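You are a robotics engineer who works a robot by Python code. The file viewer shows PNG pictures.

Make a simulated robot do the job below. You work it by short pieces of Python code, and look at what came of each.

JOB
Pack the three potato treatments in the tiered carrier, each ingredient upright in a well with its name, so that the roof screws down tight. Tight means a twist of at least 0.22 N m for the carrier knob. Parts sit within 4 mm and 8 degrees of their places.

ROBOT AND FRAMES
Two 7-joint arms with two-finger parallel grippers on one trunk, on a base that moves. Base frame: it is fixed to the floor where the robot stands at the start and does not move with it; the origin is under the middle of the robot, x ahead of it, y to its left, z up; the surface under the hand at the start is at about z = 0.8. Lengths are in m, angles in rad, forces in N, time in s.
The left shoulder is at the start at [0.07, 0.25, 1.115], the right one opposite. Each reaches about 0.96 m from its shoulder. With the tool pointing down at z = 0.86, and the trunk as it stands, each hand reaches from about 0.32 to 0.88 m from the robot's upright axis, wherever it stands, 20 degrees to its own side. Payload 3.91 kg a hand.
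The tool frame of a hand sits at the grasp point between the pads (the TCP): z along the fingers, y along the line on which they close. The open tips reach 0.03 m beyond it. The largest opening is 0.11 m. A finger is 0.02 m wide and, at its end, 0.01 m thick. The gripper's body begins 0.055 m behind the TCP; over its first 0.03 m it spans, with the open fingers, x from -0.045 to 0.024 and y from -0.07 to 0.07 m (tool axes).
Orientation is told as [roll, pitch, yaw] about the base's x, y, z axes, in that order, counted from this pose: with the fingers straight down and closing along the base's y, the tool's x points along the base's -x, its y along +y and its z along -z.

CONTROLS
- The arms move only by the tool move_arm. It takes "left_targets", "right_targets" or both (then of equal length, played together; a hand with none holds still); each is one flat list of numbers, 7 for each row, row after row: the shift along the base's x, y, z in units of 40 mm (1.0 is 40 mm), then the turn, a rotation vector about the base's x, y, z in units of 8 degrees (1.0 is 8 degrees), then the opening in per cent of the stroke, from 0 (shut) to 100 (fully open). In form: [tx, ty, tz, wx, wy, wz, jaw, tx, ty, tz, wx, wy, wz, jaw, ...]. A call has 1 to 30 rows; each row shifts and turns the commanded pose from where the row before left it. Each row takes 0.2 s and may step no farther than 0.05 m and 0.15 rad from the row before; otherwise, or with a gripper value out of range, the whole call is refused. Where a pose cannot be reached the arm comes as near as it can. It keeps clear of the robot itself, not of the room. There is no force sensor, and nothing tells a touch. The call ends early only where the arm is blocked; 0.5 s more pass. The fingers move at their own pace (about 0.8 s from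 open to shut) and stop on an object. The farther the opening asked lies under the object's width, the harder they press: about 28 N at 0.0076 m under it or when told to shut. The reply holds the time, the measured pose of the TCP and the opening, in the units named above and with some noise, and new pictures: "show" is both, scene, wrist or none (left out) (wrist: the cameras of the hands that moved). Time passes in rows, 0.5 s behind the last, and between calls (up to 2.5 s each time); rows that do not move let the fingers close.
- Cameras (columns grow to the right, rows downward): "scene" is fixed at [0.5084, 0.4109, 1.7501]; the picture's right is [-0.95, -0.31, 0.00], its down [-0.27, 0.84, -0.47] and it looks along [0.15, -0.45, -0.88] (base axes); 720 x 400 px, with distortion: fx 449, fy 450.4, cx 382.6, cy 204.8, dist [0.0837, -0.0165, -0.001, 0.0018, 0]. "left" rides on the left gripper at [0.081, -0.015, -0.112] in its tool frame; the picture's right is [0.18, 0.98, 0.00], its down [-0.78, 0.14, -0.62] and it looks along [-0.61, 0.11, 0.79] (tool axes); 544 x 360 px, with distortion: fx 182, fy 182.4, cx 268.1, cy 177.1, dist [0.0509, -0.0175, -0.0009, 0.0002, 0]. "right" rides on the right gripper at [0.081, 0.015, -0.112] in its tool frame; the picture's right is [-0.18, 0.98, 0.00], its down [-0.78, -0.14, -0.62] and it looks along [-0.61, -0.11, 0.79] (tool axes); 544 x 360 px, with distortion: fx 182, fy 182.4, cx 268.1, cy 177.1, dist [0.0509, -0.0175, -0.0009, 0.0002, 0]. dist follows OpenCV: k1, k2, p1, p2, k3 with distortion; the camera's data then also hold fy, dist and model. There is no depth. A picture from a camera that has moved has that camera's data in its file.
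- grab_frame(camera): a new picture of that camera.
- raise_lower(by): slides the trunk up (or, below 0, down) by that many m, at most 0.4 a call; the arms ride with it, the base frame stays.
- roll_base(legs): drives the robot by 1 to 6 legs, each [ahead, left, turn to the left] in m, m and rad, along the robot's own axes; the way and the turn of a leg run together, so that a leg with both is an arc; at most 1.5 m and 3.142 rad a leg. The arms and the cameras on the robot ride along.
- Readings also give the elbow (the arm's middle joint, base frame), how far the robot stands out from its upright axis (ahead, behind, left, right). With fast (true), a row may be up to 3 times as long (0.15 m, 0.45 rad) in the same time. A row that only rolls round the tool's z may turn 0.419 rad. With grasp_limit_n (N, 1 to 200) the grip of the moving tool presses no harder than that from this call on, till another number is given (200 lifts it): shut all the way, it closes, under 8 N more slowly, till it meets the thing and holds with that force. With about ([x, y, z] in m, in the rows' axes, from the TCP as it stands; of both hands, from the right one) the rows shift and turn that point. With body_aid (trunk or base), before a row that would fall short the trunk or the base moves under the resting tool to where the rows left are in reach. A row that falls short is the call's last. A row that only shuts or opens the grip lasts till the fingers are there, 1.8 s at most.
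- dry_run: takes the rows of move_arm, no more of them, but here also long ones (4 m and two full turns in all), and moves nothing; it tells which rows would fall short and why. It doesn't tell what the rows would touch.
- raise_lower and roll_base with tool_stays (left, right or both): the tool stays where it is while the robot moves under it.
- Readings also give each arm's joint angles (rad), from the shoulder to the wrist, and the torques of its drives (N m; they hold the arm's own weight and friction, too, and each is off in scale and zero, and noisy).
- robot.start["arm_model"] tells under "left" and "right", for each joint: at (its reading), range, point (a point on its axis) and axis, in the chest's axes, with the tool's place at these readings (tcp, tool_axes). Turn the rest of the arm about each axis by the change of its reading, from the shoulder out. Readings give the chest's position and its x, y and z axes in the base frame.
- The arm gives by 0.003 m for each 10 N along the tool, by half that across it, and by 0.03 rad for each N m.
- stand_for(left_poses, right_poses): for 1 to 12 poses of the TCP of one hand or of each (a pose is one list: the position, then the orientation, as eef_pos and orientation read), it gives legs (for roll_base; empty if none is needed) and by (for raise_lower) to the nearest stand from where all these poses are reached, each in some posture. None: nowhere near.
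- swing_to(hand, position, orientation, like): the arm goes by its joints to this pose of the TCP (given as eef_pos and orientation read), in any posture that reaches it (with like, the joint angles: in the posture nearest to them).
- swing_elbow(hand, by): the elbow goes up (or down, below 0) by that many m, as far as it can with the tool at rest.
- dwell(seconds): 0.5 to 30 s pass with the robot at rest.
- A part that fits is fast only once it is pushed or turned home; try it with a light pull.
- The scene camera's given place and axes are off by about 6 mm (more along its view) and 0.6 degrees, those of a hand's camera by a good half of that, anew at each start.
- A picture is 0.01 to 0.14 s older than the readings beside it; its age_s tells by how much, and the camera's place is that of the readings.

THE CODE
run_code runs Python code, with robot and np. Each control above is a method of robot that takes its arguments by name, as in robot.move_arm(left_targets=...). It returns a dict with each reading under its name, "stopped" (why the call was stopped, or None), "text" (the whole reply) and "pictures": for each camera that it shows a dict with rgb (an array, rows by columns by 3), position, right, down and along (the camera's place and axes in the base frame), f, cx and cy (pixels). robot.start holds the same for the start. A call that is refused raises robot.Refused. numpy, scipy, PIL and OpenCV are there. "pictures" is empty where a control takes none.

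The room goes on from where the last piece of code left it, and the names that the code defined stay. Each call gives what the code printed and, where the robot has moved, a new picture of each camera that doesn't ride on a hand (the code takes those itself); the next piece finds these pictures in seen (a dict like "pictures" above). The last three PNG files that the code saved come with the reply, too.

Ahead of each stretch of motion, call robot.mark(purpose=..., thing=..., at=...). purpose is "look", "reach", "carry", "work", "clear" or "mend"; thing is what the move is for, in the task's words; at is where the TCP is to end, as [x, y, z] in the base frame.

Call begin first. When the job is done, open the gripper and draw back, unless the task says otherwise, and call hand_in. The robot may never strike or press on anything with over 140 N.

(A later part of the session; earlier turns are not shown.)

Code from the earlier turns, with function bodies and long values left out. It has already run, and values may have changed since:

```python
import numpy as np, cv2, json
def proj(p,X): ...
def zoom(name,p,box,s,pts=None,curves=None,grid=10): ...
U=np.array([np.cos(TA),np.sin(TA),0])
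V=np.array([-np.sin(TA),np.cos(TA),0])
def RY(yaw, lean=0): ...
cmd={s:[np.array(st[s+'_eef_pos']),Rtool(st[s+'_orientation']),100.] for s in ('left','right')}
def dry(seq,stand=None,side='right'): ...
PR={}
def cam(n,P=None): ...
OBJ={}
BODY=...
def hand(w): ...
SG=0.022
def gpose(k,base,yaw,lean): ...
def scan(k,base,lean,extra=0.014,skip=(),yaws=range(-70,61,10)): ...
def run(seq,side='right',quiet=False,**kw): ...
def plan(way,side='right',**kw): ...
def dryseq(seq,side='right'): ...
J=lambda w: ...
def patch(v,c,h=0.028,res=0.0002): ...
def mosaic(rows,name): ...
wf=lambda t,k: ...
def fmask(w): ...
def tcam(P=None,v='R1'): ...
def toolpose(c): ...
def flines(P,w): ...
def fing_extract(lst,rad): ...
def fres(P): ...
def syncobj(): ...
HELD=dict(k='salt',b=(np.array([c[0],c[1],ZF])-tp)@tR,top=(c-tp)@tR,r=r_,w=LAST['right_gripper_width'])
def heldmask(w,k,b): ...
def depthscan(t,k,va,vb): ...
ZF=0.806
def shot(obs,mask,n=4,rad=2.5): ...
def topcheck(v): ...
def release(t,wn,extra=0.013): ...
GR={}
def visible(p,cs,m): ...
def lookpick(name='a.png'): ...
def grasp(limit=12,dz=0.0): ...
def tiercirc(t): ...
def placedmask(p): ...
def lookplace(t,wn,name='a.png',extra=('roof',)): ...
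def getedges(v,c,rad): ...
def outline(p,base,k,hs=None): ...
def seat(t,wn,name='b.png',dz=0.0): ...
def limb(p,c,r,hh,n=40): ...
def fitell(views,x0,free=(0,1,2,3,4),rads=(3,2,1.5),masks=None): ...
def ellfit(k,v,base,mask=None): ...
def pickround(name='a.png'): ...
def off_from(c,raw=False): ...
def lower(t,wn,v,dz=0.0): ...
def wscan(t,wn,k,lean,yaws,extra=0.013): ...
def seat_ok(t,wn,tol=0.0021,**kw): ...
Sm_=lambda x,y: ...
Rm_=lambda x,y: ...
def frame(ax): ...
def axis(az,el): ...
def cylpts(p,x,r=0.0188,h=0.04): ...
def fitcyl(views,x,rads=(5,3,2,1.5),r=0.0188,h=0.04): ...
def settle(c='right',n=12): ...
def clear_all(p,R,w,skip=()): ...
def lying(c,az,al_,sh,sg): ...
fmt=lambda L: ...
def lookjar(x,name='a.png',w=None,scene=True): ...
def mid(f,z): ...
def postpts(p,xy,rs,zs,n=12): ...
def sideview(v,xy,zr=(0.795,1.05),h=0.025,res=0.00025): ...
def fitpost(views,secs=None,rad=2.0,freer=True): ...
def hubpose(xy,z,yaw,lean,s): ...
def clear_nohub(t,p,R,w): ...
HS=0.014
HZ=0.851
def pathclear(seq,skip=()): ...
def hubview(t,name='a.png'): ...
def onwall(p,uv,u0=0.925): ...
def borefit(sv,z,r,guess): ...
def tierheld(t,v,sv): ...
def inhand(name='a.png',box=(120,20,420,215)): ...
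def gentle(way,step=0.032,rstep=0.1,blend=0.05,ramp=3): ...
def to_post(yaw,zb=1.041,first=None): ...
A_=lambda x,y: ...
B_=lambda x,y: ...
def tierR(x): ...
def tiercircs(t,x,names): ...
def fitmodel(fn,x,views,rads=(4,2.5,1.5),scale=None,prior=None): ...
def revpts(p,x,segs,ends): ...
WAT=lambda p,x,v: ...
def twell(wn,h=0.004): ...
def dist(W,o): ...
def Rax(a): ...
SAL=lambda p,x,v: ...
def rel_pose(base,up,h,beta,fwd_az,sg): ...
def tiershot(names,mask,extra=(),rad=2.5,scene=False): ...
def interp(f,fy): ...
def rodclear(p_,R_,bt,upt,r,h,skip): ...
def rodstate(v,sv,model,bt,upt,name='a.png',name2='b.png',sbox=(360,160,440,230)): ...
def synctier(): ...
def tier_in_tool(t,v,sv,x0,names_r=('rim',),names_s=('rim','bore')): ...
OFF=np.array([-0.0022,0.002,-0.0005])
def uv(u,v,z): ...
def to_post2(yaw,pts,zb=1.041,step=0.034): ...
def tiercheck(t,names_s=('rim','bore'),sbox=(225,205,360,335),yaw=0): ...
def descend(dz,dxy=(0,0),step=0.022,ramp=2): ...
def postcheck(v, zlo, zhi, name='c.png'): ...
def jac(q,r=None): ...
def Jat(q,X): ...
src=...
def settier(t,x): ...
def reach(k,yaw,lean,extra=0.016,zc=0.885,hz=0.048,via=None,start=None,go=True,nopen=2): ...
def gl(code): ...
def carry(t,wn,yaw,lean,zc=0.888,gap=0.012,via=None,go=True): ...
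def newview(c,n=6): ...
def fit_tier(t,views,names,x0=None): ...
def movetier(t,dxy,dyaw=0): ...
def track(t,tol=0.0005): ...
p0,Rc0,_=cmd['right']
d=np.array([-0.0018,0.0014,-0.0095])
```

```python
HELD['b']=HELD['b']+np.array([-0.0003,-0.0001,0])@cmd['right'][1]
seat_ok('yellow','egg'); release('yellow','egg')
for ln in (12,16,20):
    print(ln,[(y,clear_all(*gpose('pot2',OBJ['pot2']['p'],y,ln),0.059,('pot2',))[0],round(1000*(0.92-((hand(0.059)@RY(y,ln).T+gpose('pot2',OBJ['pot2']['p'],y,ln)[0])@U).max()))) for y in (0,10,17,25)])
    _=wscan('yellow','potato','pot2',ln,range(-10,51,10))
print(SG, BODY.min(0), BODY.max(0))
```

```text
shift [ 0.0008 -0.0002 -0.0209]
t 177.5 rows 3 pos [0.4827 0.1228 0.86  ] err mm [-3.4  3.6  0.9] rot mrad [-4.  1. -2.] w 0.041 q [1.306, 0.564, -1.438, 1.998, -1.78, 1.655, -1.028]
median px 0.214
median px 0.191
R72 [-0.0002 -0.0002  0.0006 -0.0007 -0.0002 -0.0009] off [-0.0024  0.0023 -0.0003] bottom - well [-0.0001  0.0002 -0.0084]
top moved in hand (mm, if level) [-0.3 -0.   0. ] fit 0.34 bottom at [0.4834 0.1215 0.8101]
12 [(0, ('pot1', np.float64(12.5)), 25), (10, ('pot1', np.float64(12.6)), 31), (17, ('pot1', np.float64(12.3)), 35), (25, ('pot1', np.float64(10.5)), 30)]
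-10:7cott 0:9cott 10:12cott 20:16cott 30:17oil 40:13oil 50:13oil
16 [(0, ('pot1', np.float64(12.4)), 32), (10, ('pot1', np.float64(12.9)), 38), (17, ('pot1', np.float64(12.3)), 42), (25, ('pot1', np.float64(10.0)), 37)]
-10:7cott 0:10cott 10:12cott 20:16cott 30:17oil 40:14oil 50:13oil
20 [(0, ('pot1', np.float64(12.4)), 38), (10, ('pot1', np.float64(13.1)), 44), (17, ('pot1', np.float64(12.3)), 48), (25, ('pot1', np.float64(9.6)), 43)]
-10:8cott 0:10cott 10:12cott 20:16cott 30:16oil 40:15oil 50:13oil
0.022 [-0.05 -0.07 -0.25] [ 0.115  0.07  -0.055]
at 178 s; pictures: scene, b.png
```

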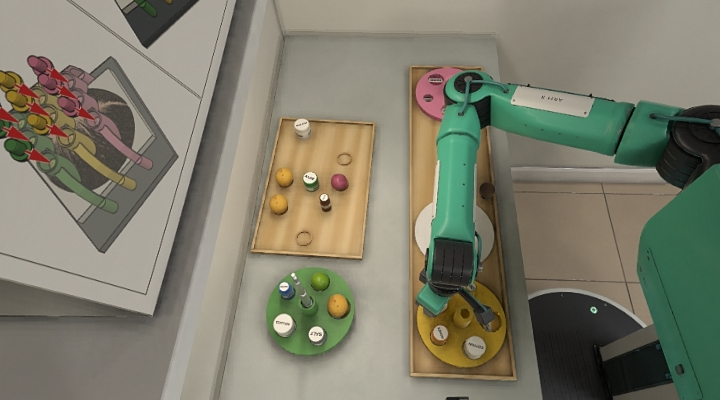

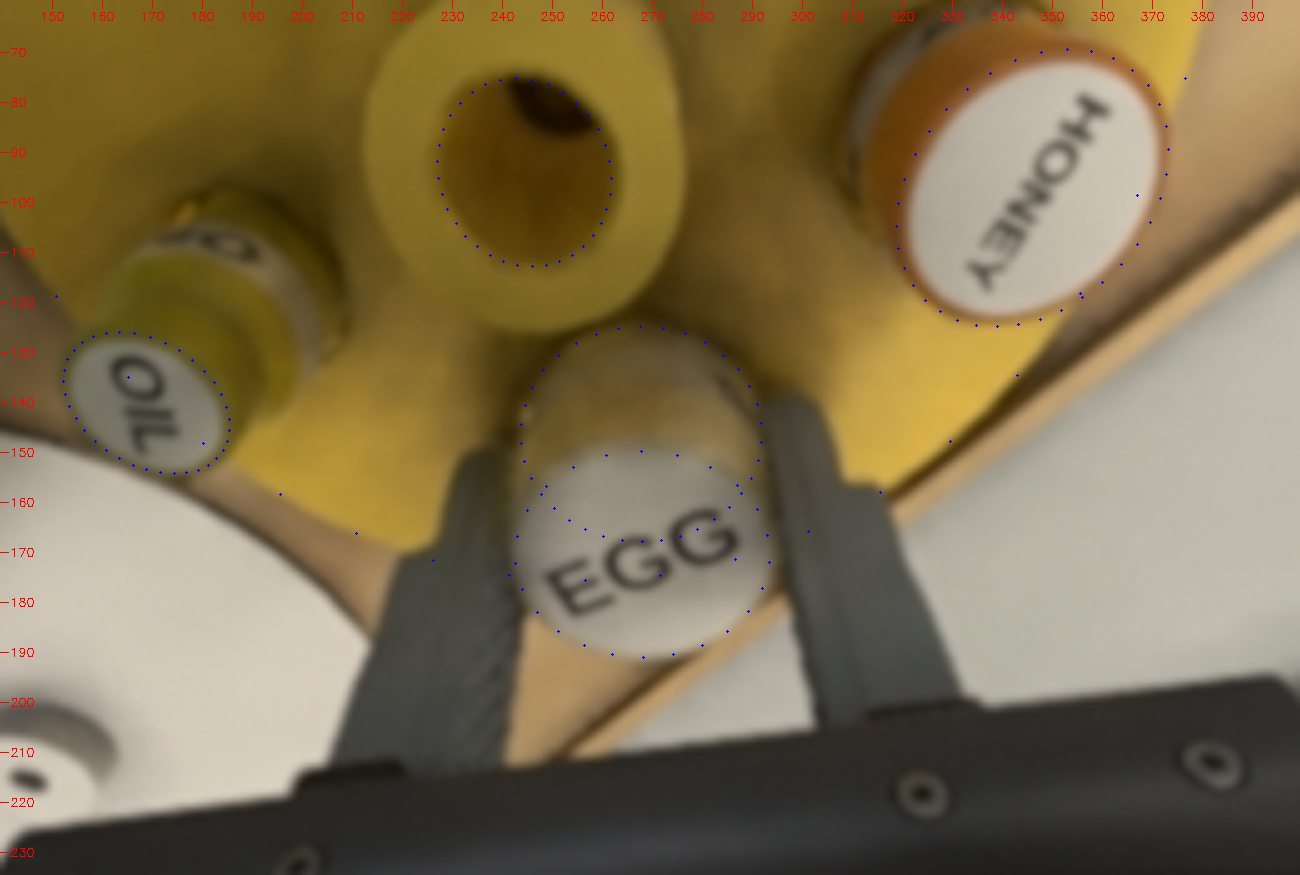

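```python
reach('pot2',8,14); p=lookpick(); track('yellow')
k='pot2'; x,e=ellfit(k,GR['v'],OBJ[k]['p']); print(k,'seen - map',np.round((x[:2]-OBJ[k]['p'][:2])*1000,1),round(e,2))
zoom('b.png',p,(200,80,340,205),7,curves=[proj(p,limb(p,x[:3],*x[3:])[0])])
```

```text
clearance (np.float64(12.7), 'pot1') (np.float64(28.1), 'pot1')
14 every row is in reach [('egg', 6), ('egg', 22), ('egg', 36), ('egg', 63), ('pot3', 81), ('pot3', 75), ('lime', 68), ('lime', 64), ('brown', 47), ('brown', 32), ('brown', 32), ('aloe', 49), ('pot1', 38), ('pot1', 28)]
t 181.4 rows 14 pos [0.8862 0.0146 0.8946] err mm [-3.4  1.9 -2. ] rot mrad [-3.  6. -1.] w 0.059 q [1.461, 0.499, -1.405, 0.862, -1.85, 1.388, -2.566]
median px 0.291
median px 0.221
R73 ['aloe', 'jarA'] [-0.0003 -0.0005 -0.0012 -0.0007  0.0014 -0.    ] off [-0.0023  0.002  -0.001 ]
yellow slid mm [-0.7  0.4] deg -0.11 0.11
pot2 seen - map [-0.1 -0.1] 0.19
at 181 s; pictures: scene, a.png, b.png
```

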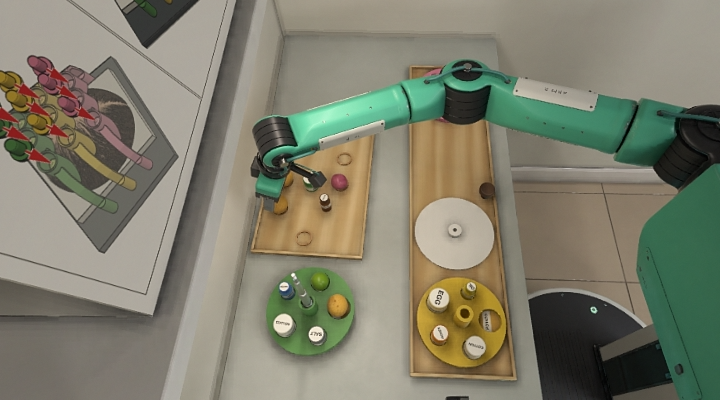

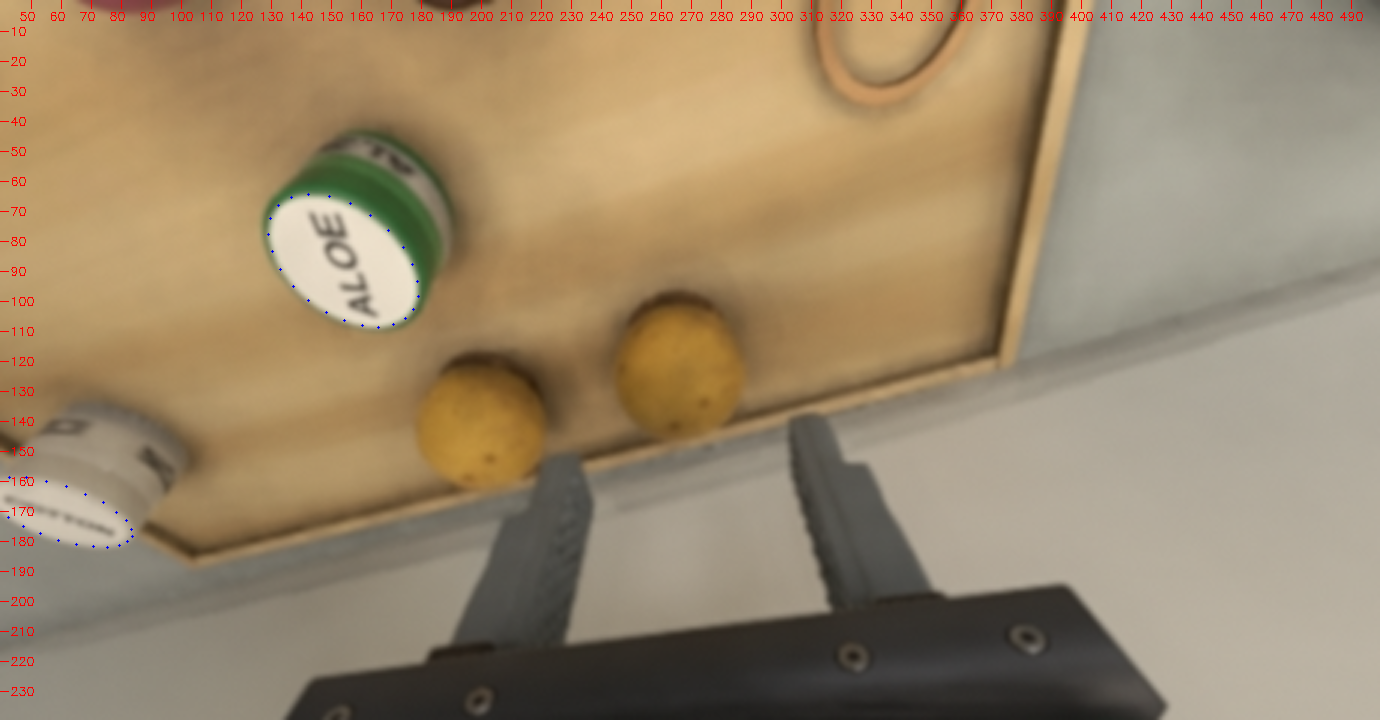

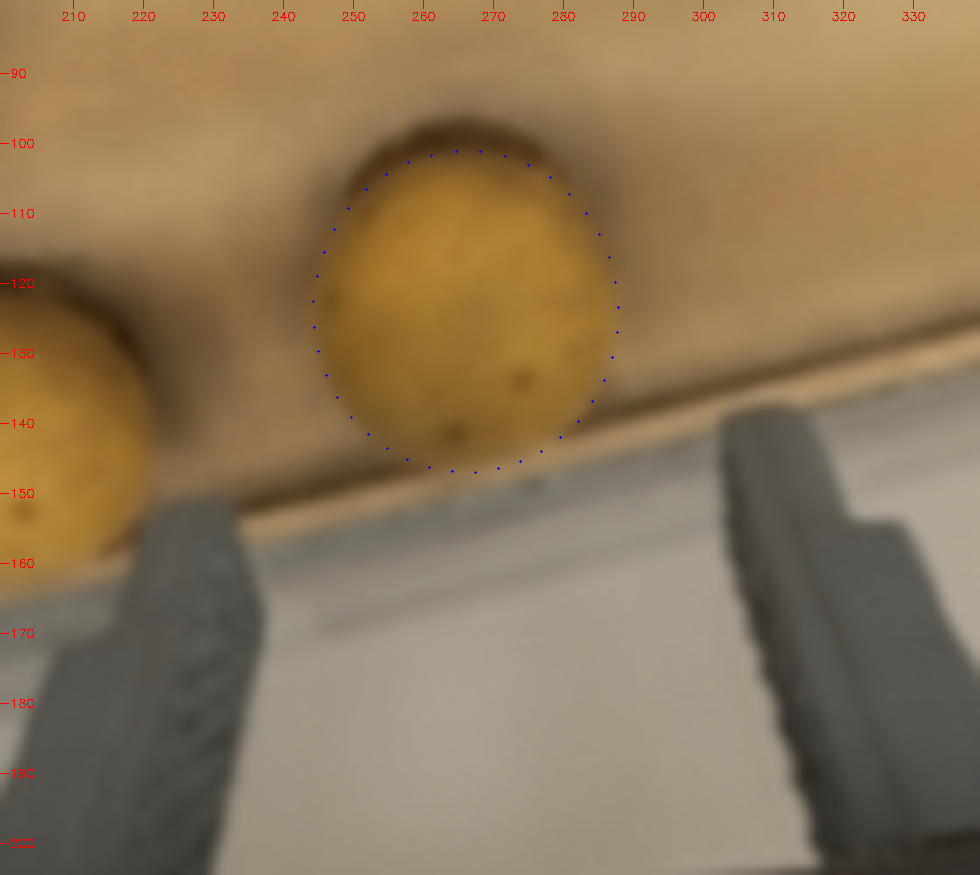

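```python
def graspround(name='b.png'):
    k=GR['k']; p=grasp(); v=HELD['v']; x,e=ellfit(k,v,OBJ[k]['p'],fmask(HELD['w'])); tp,tR=toolpose(p); b=(np.r_[x[:2],ZF]-tp)@tR
    print('outline fit b',b,round(e,2)); HELD['b'][0]=0.5*(HELD['b'][0]+b[0])
    zoom(name,p,(200,90,340,215),7,curves=[proj(p,limb(p,x[:3],*x[3:])[0])])
graspround()
carry('yellow','potato',25,14,zc=0.882)
lookplace('yellow','potato')
```

```text
t 184.1 rows 5 pos [0.8874 0.015  0.851 ] err mm [-2.2  2.3  1.8] rot mrad [ 2. -2. -1.] w 0.0421 q [1.403, 0.494, -1.417, 0.846, -1.864, 1.316, -2.564]
median px 0.184
median px 0.192
R75 ['aloe', 'jarA'] bottom in tool [ 0.0051 -0.0004  0.0447] planned [0.005  0.     0.0422]
outline fit b [0.0059 0.0001 0.0444] 0.25
18 every row is in reach hand ('cotton', 22) load [32, 39, 58, 37, 33, 48, 75, 78, 84, 89, 53, 24, 20, 16, 15, 17, 22, 12]
t 188.3 rows 18 pos [0.365  0.122  0.8755] err mm [-2.8  3.5 -0.2] rot mrad [-3. -3.  1.] w 0.0421 q [1.372, 0.447, -1.562, 2.365, -1.997, 1.705, -1.344]
median px 0.221
median px 0.21
R76 [-0.0007 -0.0004  0.0001 -0.0012  0.0005  0.0005] off [-0.0025  0.0022 -0.0005] bottom - well [-0.0008  0.0003  0.012 ]
at 188 s; pictures: scene, b.png, a.png
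```

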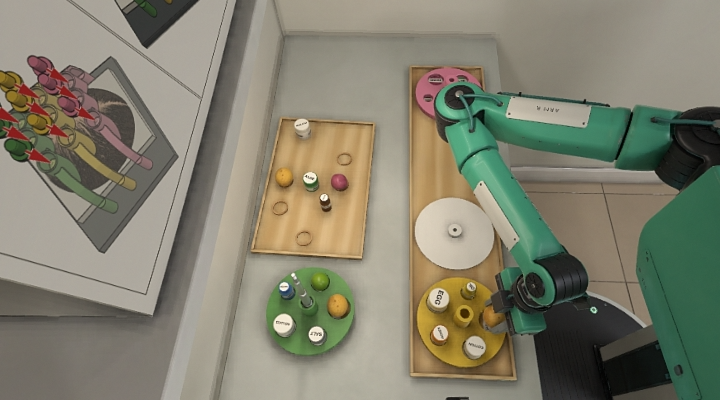

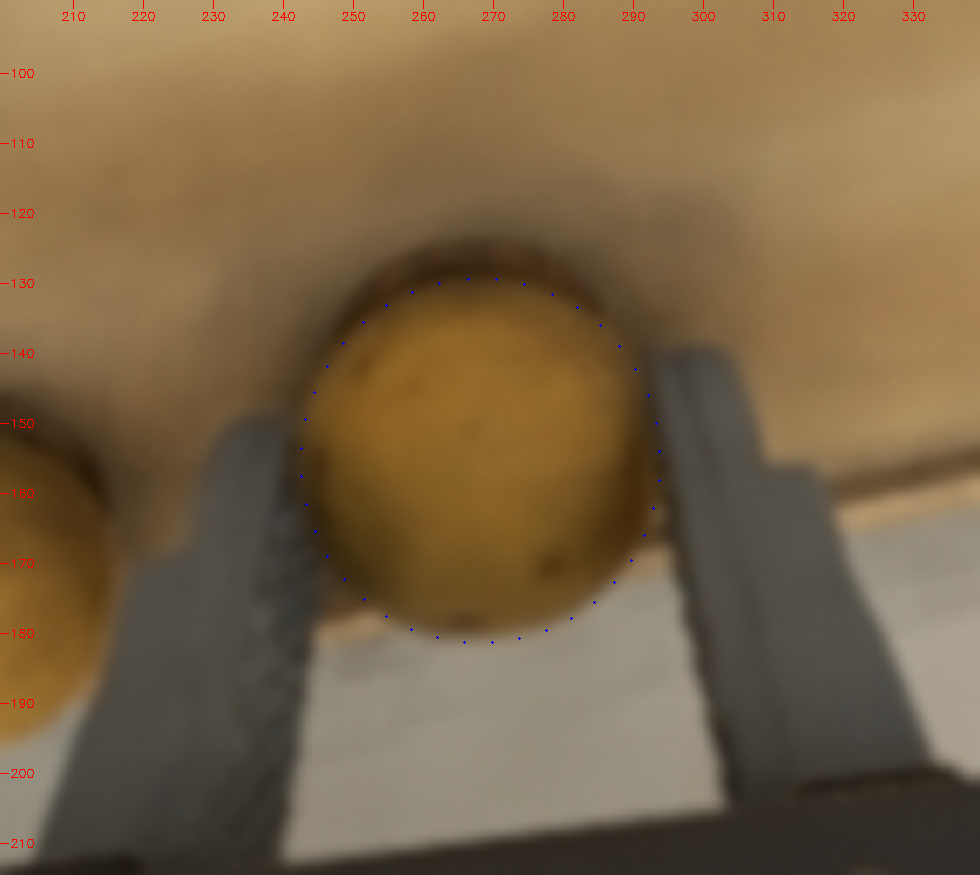

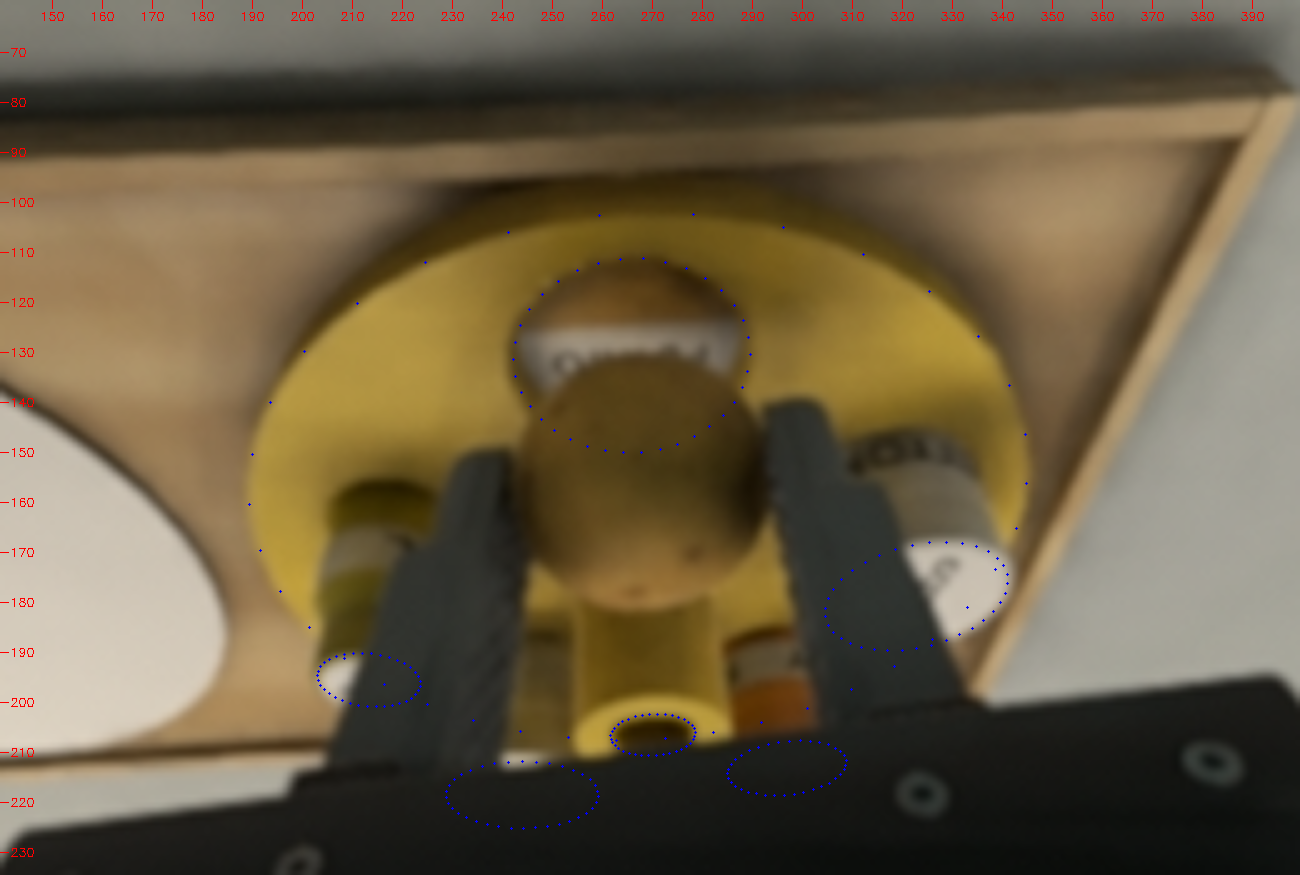

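```python
seat_ok('yellow','potato'); release('yellow','potato')
for y in range(20,131,10):
    g,Rg=hubpose(PR['yellow'][:2],HZ,y,45,HS)
    print(y,fmt(clear_nohub('yellow',g,Rg,0.046)),fmt(clear_nohub('yellow',g,Rg,0.033)),fmt(clear_nohub('yellow',g-0.04*Rg[:,2],Rg,0.046)),dry([(cmd['right'][0]+[0,0,.06],cmd['right'][1]),(g-0.04*Rg[:,2],Rg),(g,Rg)])[:110])
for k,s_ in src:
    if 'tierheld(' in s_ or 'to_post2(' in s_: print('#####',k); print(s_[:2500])
```

```text
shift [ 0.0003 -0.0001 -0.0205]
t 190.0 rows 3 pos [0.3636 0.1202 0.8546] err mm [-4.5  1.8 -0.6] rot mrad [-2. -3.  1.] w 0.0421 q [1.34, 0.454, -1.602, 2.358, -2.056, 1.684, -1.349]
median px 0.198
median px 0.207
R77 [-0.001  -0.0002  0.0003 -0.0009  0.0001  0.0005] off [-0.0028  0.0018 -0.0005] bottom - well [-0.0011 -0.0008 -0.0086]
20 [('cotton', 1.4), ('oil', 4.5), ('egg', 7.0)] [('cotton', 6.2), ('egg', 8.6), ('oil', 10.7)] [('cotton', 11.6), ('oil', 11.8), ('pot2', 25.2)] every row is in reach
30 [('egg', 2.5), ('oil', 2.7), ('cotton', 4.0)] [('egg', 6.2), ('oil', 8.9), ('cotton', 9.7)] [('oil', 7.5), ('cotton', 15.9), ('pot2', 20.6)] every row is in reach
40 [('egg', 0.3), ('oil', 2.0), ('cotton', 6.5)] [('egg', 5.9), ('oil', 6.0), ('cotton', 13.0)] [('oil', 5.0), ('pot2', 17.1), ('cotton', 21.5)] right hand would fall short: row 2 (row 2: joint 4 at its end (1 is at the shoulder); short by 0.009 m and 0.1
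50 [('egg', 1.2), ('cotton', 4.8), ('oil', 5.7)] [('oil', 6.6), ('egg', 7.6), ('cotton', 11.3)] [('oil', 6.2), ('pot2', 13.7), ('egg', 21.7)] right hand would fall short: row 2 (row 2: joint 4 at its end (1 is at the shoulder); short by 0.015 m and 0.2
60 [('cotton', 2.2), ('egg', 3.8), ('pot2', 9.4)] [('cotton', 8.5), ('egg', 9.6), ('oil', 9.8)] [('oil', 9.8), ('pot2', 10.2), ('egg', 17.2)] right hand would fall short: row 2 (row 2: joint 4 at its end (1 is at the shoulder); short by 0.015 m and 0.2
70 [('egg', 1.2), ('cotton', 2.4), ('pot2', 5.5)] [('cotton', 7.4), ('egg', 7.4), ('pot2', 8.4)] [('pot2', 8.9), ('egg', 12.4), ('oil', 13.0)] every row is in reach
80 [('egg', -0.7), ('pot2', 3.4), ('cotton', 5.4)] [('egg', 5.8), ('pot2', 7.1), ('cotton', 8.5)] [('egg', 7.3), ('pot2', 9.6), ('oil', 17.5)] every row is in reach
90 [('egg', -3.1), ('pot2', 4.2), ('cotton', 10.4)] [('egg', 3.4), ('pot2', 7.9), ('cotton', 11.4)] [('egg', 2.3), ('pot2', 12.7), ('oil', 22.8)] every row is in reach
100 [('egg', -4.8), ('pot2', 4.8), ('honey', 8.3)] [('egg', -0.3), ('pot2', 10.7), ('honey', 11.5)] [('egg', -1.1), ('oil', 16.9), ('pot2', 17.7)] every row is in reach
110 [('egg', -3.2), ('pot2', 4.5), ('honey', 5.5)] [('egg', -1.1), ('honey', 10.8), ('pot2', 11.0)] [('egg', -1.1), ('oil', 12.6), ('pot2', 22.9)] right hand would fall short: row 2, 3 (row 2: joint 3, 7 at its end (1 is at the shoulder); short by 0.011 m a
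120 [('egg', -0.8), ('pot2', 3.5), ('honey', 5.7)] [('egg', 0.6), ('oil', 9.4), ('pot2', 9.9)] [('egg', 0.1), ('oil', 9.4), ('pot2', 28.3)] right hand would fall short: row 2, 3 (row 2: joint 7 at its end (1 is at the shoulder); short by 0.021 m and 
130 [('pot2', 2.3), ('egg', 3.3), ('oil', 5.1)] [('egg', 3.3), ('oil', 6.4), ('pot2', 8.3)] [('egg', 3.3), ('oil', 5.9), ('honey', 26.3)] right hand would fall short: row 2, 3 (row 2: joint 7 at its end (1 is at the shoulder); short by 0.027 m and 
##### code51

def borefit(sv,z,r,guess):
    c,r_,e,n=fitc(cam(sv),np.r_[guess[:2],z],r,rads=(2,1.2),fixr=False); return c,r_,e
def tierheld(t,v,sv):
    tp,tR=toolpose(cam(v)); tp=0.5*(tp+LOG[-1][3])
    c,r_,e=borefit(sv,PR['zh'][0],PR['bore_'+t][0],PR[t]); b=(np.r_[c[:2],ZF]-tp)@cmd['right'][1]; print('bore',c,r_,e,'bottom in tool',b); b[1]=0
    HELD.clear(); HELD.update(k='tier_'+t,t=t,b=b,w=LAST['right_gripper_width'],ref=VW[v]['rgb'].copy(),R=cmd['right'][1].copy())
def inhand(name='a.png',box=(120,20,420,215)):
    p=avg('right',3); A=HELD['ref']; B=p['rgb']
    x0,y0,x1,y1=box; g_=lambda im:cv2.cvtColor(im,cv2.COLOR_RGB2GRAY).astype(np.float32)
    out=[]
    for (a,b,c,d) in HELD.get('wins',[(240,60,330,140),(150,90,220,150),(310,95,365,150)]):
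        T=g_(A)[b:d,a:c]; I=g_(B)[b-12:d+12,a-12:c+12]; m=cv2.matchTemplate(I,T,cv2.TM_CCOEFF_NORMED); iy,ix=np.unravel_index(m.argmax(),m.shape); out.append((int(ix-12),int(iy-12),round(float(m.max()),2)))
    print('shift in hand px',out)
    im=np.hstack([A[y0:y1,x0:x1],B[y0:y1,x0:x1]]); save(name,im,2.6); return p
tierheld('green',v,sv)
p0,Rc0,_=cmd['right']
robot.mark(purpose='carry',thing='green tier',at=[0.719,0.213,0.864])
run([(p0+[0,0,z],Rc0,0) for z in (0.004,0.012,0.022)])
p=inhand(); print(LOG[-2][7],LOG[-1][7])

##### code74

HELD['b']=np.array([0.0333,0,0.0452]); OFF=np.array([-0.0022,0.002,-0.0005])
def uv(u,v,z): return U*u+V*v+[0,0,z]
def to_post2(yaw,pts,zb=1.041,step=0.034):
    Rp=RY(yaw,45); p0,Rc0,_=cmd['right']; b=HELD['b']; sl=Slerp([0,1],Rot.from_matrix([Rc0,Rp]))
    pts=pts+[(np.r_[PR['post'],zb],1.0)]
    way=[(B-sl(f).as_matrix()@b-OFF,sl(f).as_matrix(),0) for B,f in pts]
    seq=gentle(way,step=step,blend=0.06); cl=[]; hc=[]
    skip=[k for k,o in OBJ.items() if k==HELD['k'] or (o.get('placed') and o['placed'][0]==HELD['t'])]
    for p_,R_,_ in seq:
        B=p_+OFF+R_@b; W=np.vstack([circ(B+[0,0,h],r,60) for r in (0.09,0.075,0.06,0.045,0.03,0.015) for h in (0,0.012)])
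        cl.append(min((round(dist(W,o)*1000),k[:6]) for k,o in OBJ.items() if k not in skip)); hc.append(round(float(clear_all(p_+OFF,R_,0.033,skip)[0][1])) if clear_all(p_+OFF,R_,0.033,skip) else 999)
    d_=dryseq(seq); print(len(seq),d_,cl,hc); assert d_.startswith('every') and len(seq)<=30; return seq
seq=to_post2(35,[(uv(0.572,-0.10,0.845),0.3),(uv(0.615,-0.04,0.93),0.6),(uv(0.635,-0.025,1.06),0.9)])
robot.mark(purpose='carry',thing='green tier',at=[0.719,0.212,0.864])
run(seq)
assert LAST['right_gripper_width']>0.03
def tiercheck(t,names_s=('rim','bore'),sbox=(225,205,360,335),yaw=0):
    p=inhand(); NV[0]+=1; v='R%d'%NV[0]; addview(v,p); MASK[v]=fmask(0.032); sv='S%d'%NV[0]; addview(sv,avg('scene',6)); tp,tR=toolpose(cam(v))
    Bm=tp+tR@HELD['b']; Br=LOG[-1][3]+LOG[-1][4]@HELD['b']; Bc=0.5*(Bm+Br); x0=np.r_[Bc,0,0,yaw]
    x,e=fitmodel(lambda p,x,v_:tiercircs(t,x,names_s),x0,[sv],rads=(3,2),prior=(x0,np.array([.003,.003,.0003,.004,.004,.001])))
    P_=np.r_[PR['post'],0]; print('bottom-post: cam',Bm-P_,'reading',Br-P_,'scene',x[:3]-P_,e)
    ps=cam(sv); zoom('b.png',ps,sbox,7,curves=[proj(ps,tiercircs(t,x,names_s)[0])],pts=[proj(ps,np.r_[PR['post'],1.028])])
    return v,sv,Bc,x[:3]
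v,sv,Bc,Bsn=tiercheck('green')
at 191 s; pictures: scene, b.png
```

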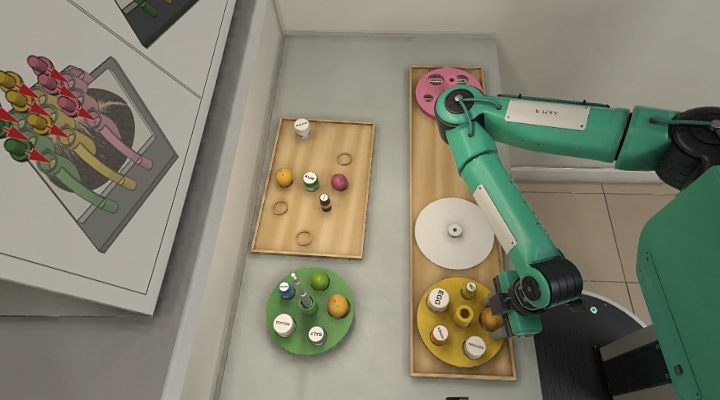

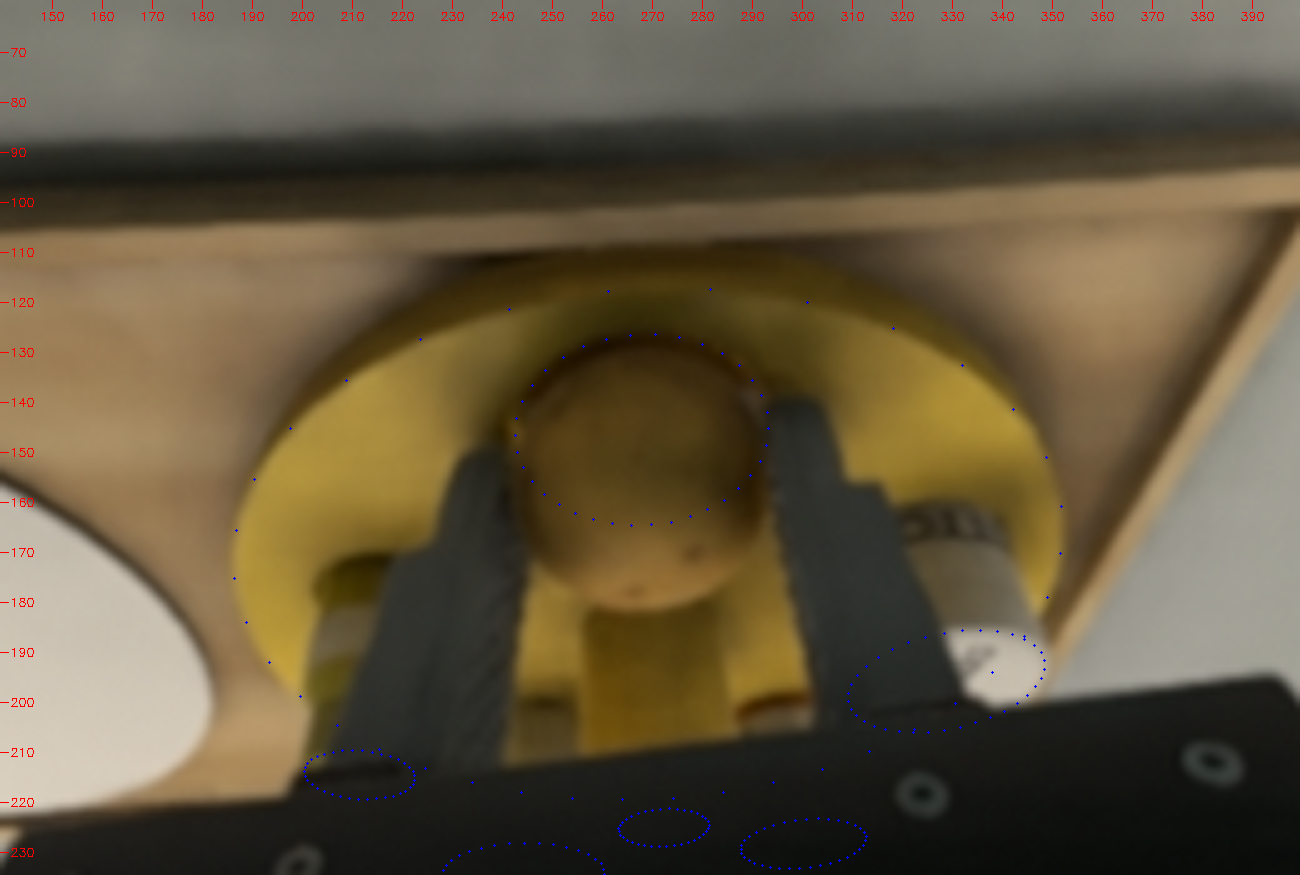

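```python
print({k:(OBJ[k]['prof'],PR[k][2:]) for k in ['oil','cotton','egg','honey','aloe','brown','jarA']})
OBJ['egg']['prof']=[(0,0.047,0.021)]
for hz,hs in ((0.851,0.014),(0.854,0.014),(0.854,0.018)):
    print(hz,hs)
    for y in range(-10,41,5):
        g,Rg=hubpose(PR['yellow'][:2],hz,y,45,hs)
        print('  ',y,fmt(clear_nohub('yellow',g,Rg,0.043)),fmt(clear_nohub('yellow',g-0.02*Rg[:,2],Rg,0.043))[:40],fmt(clear_nohub('yellow',g+[0,0,0.02],Rg,0.043))[:40])
```

```text
{'oil': ([(0, 0.042, 0.0135), (0.042, 0.054, 0.0105)], array([0.857 , 0.0099])), 'cotton': ([(0, 0.041, 0.0193)], array([0.8447, 0.0185])), 'egg': ([(0, 0.052, 0.021)], array([0.8523, 0.0196])), 'honey': ([(0, 0.045, 0.016)], array([0.8487, 0.0155])), 'aloe': ([(0, 0.04, 0.017)], array([0.8438, 0.0158])), 'brown': ([(0, 0.042, 0.0115), (0.042, 0.053, 0.0095)], array([0.8558, 0.0087])), 'jarA': ([(0, 0.042, 0.019)], array([0.8458, 0.0186]))}
0.851 0.014
   -10 [('cotton', 6.6), ('honey', 6.7), ('oil', 13.2)] [('cotton', 7.6), ('oil', 15.6), ('pot2', 15.6)] [('honey', 11.1), ('oil', 13.7), ('cotton', 21.2)]
   -5 [('cotton', 4.6), ('honey', 6.6), ('oil', 12.9)] [('cotton', 6.3), ('oil', 14.8), ('pot2', 17.2)] [('honey', 11.9), ('oil', 13.8), ('cotton', 19.6)]
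   0 [('cotton', 3.0), ('honey', 7.1), ('oil', 12.2)] [('cotton', 5.5), ('oil', 14.2), ('pot2', 18.6)] [('honey', 12.8), ('oil', 14.4), ('cotton', 17.9)]
   5 [('cotton', 1.7), ('honey', 8.3), ('oil', 10.3)] [('cotton', 4.9), ('oil', 13.7), ('pot2', 20.3)] [('honey', 14.0), ('oil', 15.1), ('cotton', 16.3)]
   10 [('cotton', 1.4), ('oil', 8.5), ('honey', 10.1)] [('cotton', 4.8), ('oil', 13.0), ('pot2', 22.3)] [('oil', 14.3), ('cotton', 14.9), ('honey', 15.5)]
   15 [('cotton', 1.4), ('oil', 6.8), ('egg', 9.8)] [('cotton', 5.3), ('oil', 11.9), ('egg', 24.2)] [('oil', 12.9), ('cotton', 13.4), ('egg', 13.8)]
   20 [('cotton', 1.8), ('oil', 6.0), ('egg', 7.2)] [('cotton', 6.1), ('oil', 10.5), ('egg', 21.6)] [('cotton', 12.0), ('egg', 12.0), ('oil', 12.3)]
   25 [('cotton', 3.1), ('egg', 5.0), ('oil', 5.6)] [('oil', 7.2), ('cotton', 7.2), ('egg', 19.0)] [('egg', 10.4), ('cotton', 10.8), ('oil', 12.3)]
   30 [('egg', 3.3), ('oil', 4.1), ('cotton', 5.3)] [('oil', 4.6), ('cotton', 7.9), ('egg', 16.5)] [('egg', 8.9), ('cotton', 9.7), ('oil', 12.9)]
   35 [('egg', 2.1), ('oil', 2.7), ('cotton', 7.6)] [('oil', 3.2), ('cotton', 8.6), ('egg', 14.2)] [('egg', 7.7), ('cotton', 8.7), ('oil', 14.3)]
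   40 [('egg', 1.5), ('oil', 2.8), ('cotton', 8.0)] [('oil', 3.0), ('cotton', 9.5), ('egg', 12.2)] [('egg', 6.5), ('cotton', 8.2), ('oil', 15.8)]
0.854 0.014
   -10 [('honey', 6.7), ('cotton', 8.6), ('oil', 13.2)] [('cotton', 9.6), ('oil', 16.6), ('honey', 17.2)] [('honey', 12.6), ('oil', 14.2), ('cotton', 23.3)]
   -5 [('cotton', 6.6), ('honey', 6.6), ('oil', 13.7)] [('cotton', 8.2), ('oil', 15.6), ('honey', 18.8)] [('honey', 13.6), ('oil', 14.3), ('cotton', 21.6)]
   0 [('cotton', 5.1), ('honey', 7.1), ('oil', 12.6)] [('cotton', 7.2), ('oil', 14.6), ('pot2', 20.7)] [('honey', 14.7), ('oil', 14.9), ('cotton', 19.9)]
   5 [('cotton', 4.5), ('honey', 8.3), ('oil', 11.3)] [('cotton', 6.4), ('oil', 13.8), ('pot2', 22.4)] [('oil', 15.9), ('honey', 16.0), ('cotton', 18.2)]
   10 [('cotton', 4.4), ('oil', 9.2), ('honey', 10.1)] [('cotton', 6.0), ('oil', 13.0), ('pot2', 24.3)] [('oil', 16.2), ('cotton', 16.7), ('honey', 17.5)]
   15 [('cotton', 4.4), ('oil', 7.6), ('egg', 9.8)] [('cotton', 6.1), ('oil', 12.1), ('egg', 24.9)] [('cotton', 15.0), ('oil', 15.1), ('egg', 16.0)]
   20 [('cotton', 4.5), ('oil', 6.8), ('egg', 7.2)] [('cotton', 6.4), ('oil', 11.3), ('egg', 22.3)] [('cotton', 13.5), ('egg', 14.2), ('oil', 14.5)]
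   25 [('egg', 5.0), ('cotton', 5.2), ('oil', 6.3)] [('cotton', 7.2), ('oil', 8.7), ('egg', 19.8)] [('cotton', 12.0), ('egg', 12.4), ('oil', 14.5)]
   30 [('egg', 3.3), ('oil', 4.8), ('cotton', 6.7)] [('oil', 6.7), ('cotton', 8.1), ('egg', 17.5)] [('cotton', 10.7), ('egg', 10.9), ('oil', 15.1)]
   35 [('egg', 2.1), ('oil', 4.1), ('cotton', 8.2)] [('oil', 5.9), ('cotton', 9.2), ('egg', 15.3)] [('egg', 9.5), ('cotton', 9.8), ('oil', 16.2)]
   40 [('egg', 1.5), ('oil', 4.7), ('cotton', 8.0)] [('oil', 5.8), ('cotton', 10.4), ('egg', 13.4)] [('egg', 8.3), ('cotton', 9.2), ('oil', 17.9)]
0.854 0.018
   -10 [('honey', 7.9), ('cotton', 8.7), ('oil', 13.2)] [('cotton', 9.6), ('oil', 17.7), ('pot2', 17.7)] [('honey', 15.7), ('oil', 15.8), ('cotton', 23.3)]
   -5 [('cotton', 7.6), ('honey', 8.2), ('oil', 13.8)] [('cotton', 8.3), ('oil', 17.2), ('pot2', 19.3)] [('oil', 15.4), ('honey', 16.9), ('cotton', 21.6)]
   0 [('cotton', 7.2), ('honey', 9.2), ('oil', 14.0)] [('cotton', 7.2), ('oil', 15.8), ('pot2', 20.7)] [('oil', 15.5), ('honey', 18.3), ('cotton', 19.9)]
   5 [('cotton', 6.5), ('honey', 10.8), ('oil', 12.4)] [('cotton', 6.4), ('oil', 14.4), ('pot2', 22.4)] [('oil', 16.0), ('cotton', 18.2), ('honey', 19.8)]
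   10 [('cotton', 6.0), ('oil', 11.0), ('honey', 12.8)] [('cotton', 6.1), ('oil', 13.1), ('pot2', 24.3)] [('oil', 16.5), ('cotton', 16.6), ('honey', 21.4)]
   15 [('cotton', 6.0), ('oil', 9.4), ('egg', 12.6)] [('cotton', 6.0), ('oil', 12.0), ('pot2', 26.5)] [('cotton', 15.1), ('oil', 16.5), ('egg', 19.9)]
   20 [('cotton', 6.5), ('oil', 8.2), ('egg', 10.0)] [('cotton', 6.4), ('oil', 11.3), ('egg', 25.9)] [('cotton', 13.5), ('oil', 16.5), ('egg', 18.1)]
   25 [('oil', 6.3), ('cotton', 7.2), ('egg', 7.7)] [('cotton', 7.5), ('oil', 10.9), ('egg', 23.4)] [('cotton', 12.3), ('oil', 16.2), ('egg', 16.3)]
   30 [('oil', 4.8), ('egg', 5.7), ('cotton', 7.9)] [('cotton', 9.0), ('oil', 9.3), ('egg', 21.1)] [('cotton', 11.5), ('egg', 14.7), ('oil', 16.3)]
   35 [('oil', 4.2), ('egg', 4.2), ('cotton', 8.2)] [('oil', 8.1), ('cotton', 10.7), ('egg', 18.9)] [('cotton', 11.1), ('egg', 13.2), ('oil', 16.9)]
   40 [('egg', 3.2), ('oil', 4.6), ('cotton', 8.0)] [('oil', 7.5), ('cotton', 12.5), ('egg', 16.9)] [('cotton', 11.1), ('egg', 11.7), ('oil', 18.1)]
at 191 s; pictures: none, as the robot has not moved
```

```python
g,Rg=hubpose(PR['yellow'][:2],0.853,-8,45,0.014); p0,Rc0,j0=cmd['right']
pre=g-0.032*Rg[:,2]+[0,0,0.004]-OFF
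way=[(p0+[0,0,0.048],Rc0,j0),(pre-0.018*Rg[:,2]+[0,0,0.012],Rg,J(0.043)),(pre,Rg,J(0.043))]
seq=plan(way,blend=0.025); seq=[(p_,R_,j0 if i<3 else J(0.043)) for i,(p_,R_,j) in enumerate(seq)]
d=dryseq(seq); pc=pathclear([(p_+OFF,R_,j) for p_,R_,j in seq]); print(len(seq),d,pc)
assert d.startswith('every') and min(c for _,c in pc)>=3
robot.mark(purpose='reach',thing='yellow tier',at=[float(a) for a in g])
run(seq); v,sv=hubview('yellow')
x,e=fit_tier('yellow',[v],['rim','bore']); print('cam: tier-map',np.round((x[:2]-PR['yellow'][:2])*1000,1),e,'raw off',off_from(cam(v),True))
x,e=fit_tier('yellow',[sv],['rim','bore']); print('scene: tier-map',np.round((x[:2]-PR['yellow'][:2])*1000,1),e)
```

```text
9 every row is in reach [('pot2', 7), ('pot2', 20), ('pot2', 23), ('pot2', 24), ('pot2', 26), ('pot2', 28), ('tier_y', 27), ('tier_y', 19), ('tier_y', 8)]
t 193.0 rows 9 pos [0.3962 0.1448 0.8919] err mm [-0.7  1.8  1.9] rot mrad [ 1. -6.  3.] w 0.0428 q [1.862, 0.035, -2.035, 2.264, -1.97, 1.763, -0.415]
cam: tier-map [ 0.7 -0.6] 0.2 raw off [0.0002 0.001  0.002 ]
scene: tier-map [0.2 0.1] 0.11
at 193 s; pictures: scene, a.png
```

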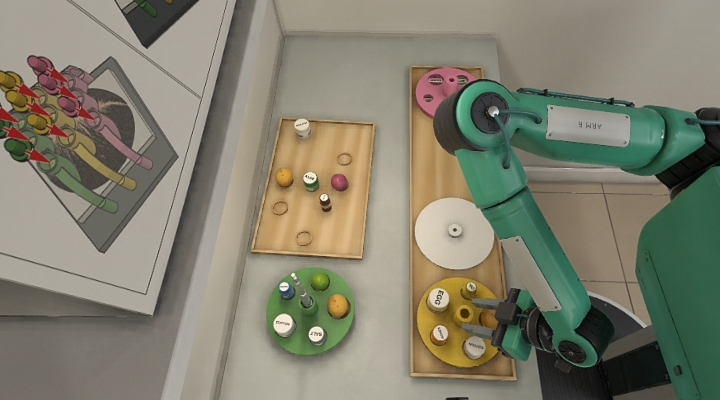

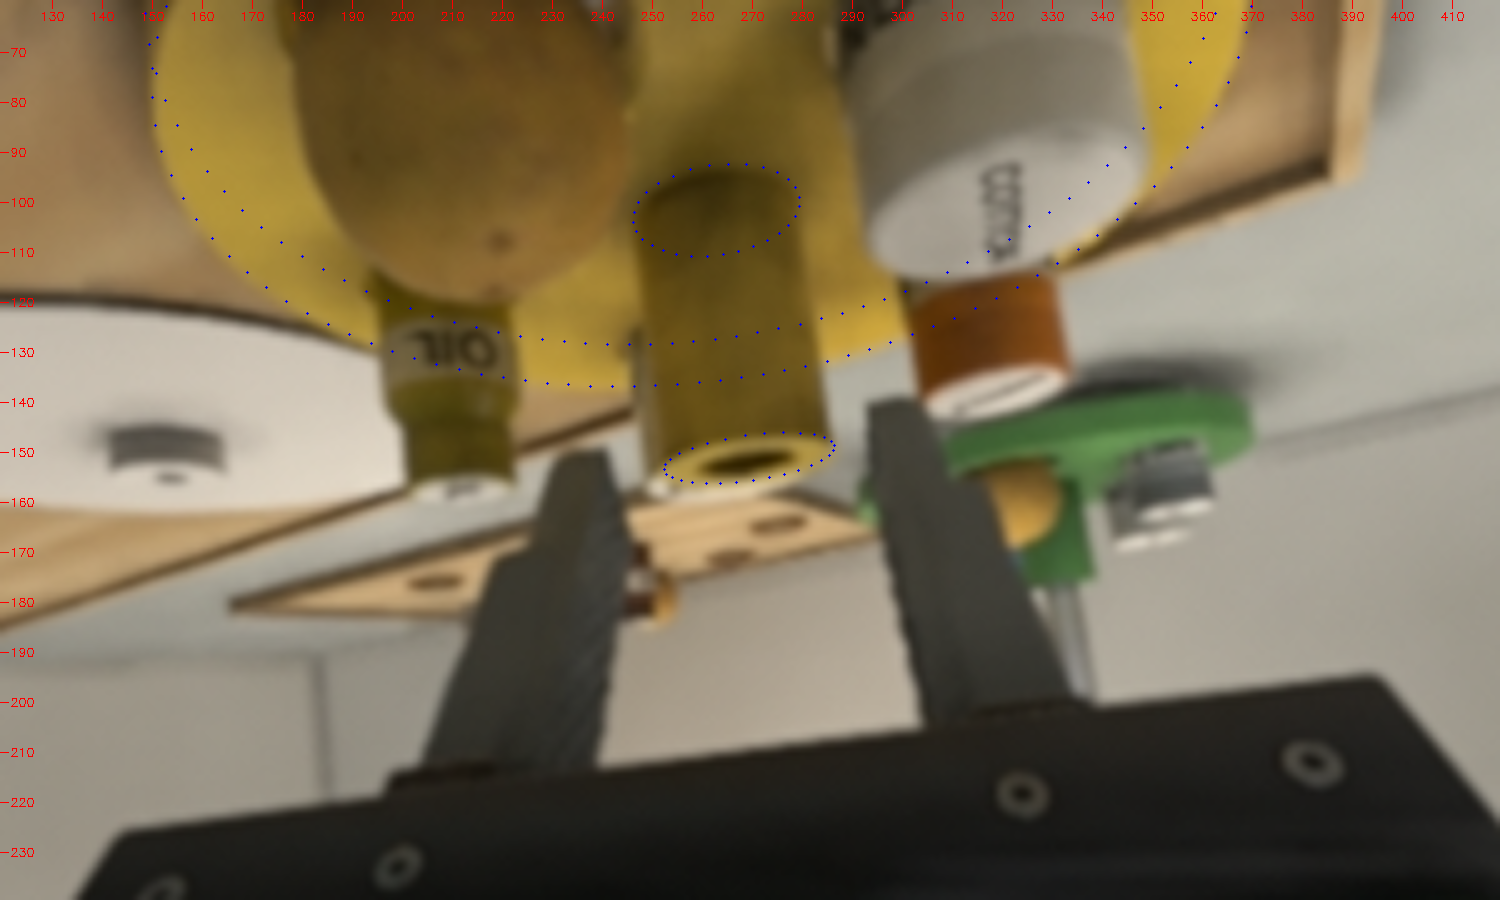

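```python
tg=g-np.array([-0.0008,0.0016,0.0012]); p0=cmd['right'][0]; d=tg-p0
run([(p0+d*f,Rg,J(0.043)) for f in (0.35,0.75,1.0)]+[(tg,Rg,0)],grasp_limit_n=200)
v,sv=hubview('yellow'); tierheld('yellow',v,sv); HELD['wins']=[(185,60,250,140),(300,70,365,150),(195,130,235,175)]
x,b_,n_=tier_in_tool('yellow',v,sv,np.r_[PR['yellow'][:2],ZF,0,0,PR['yellow'][2]])
print(HELD['b'],HELD['w'])
for k in ('pot2','cotton','oil'): print(k,OBJ[k]['p'])
print('uv',PR['yellow'][:2]@U[:2],PR['yellow'][:2]@V[:2],PR['post']@U[:2],PR['post']@V[:2])
```

```text
t 194.4 rows 4 pos [0.4161 0.1406 0.8611] err mm [-1.8  0.4 -0.6] rot mrad [-2. -3.  1.] w 0.0319 q [1.82, 0.054, -2.114, 2.227, -2.056, 1.716, -0.433]
bore [0.4272 0.1402 0.867 ] 0.009461151403722091 0.20081128441049123 bottom in tool [0.031  0.0002 0.0471]
tier [0.4264 0.1409 0.8068] [ -0.0597  -0.0567 197.5375] 0.29 in tool [0.031  0.     0.0462] [-0.7083 -0.0014 -0.7059]
[0.031  0.     0.0471] 0.0319
pot2 [0.3705 0.1228 0.81  ]
cotton [0.3927 0.1885 0.81  ]
oil [0.4263 0.0814 0.81  ]
uv 0.4492249408599463 0.011839648673541215 0.7592440570428431 -0.0001346337091254023
at 194 s; pictures: scene, a.png
```

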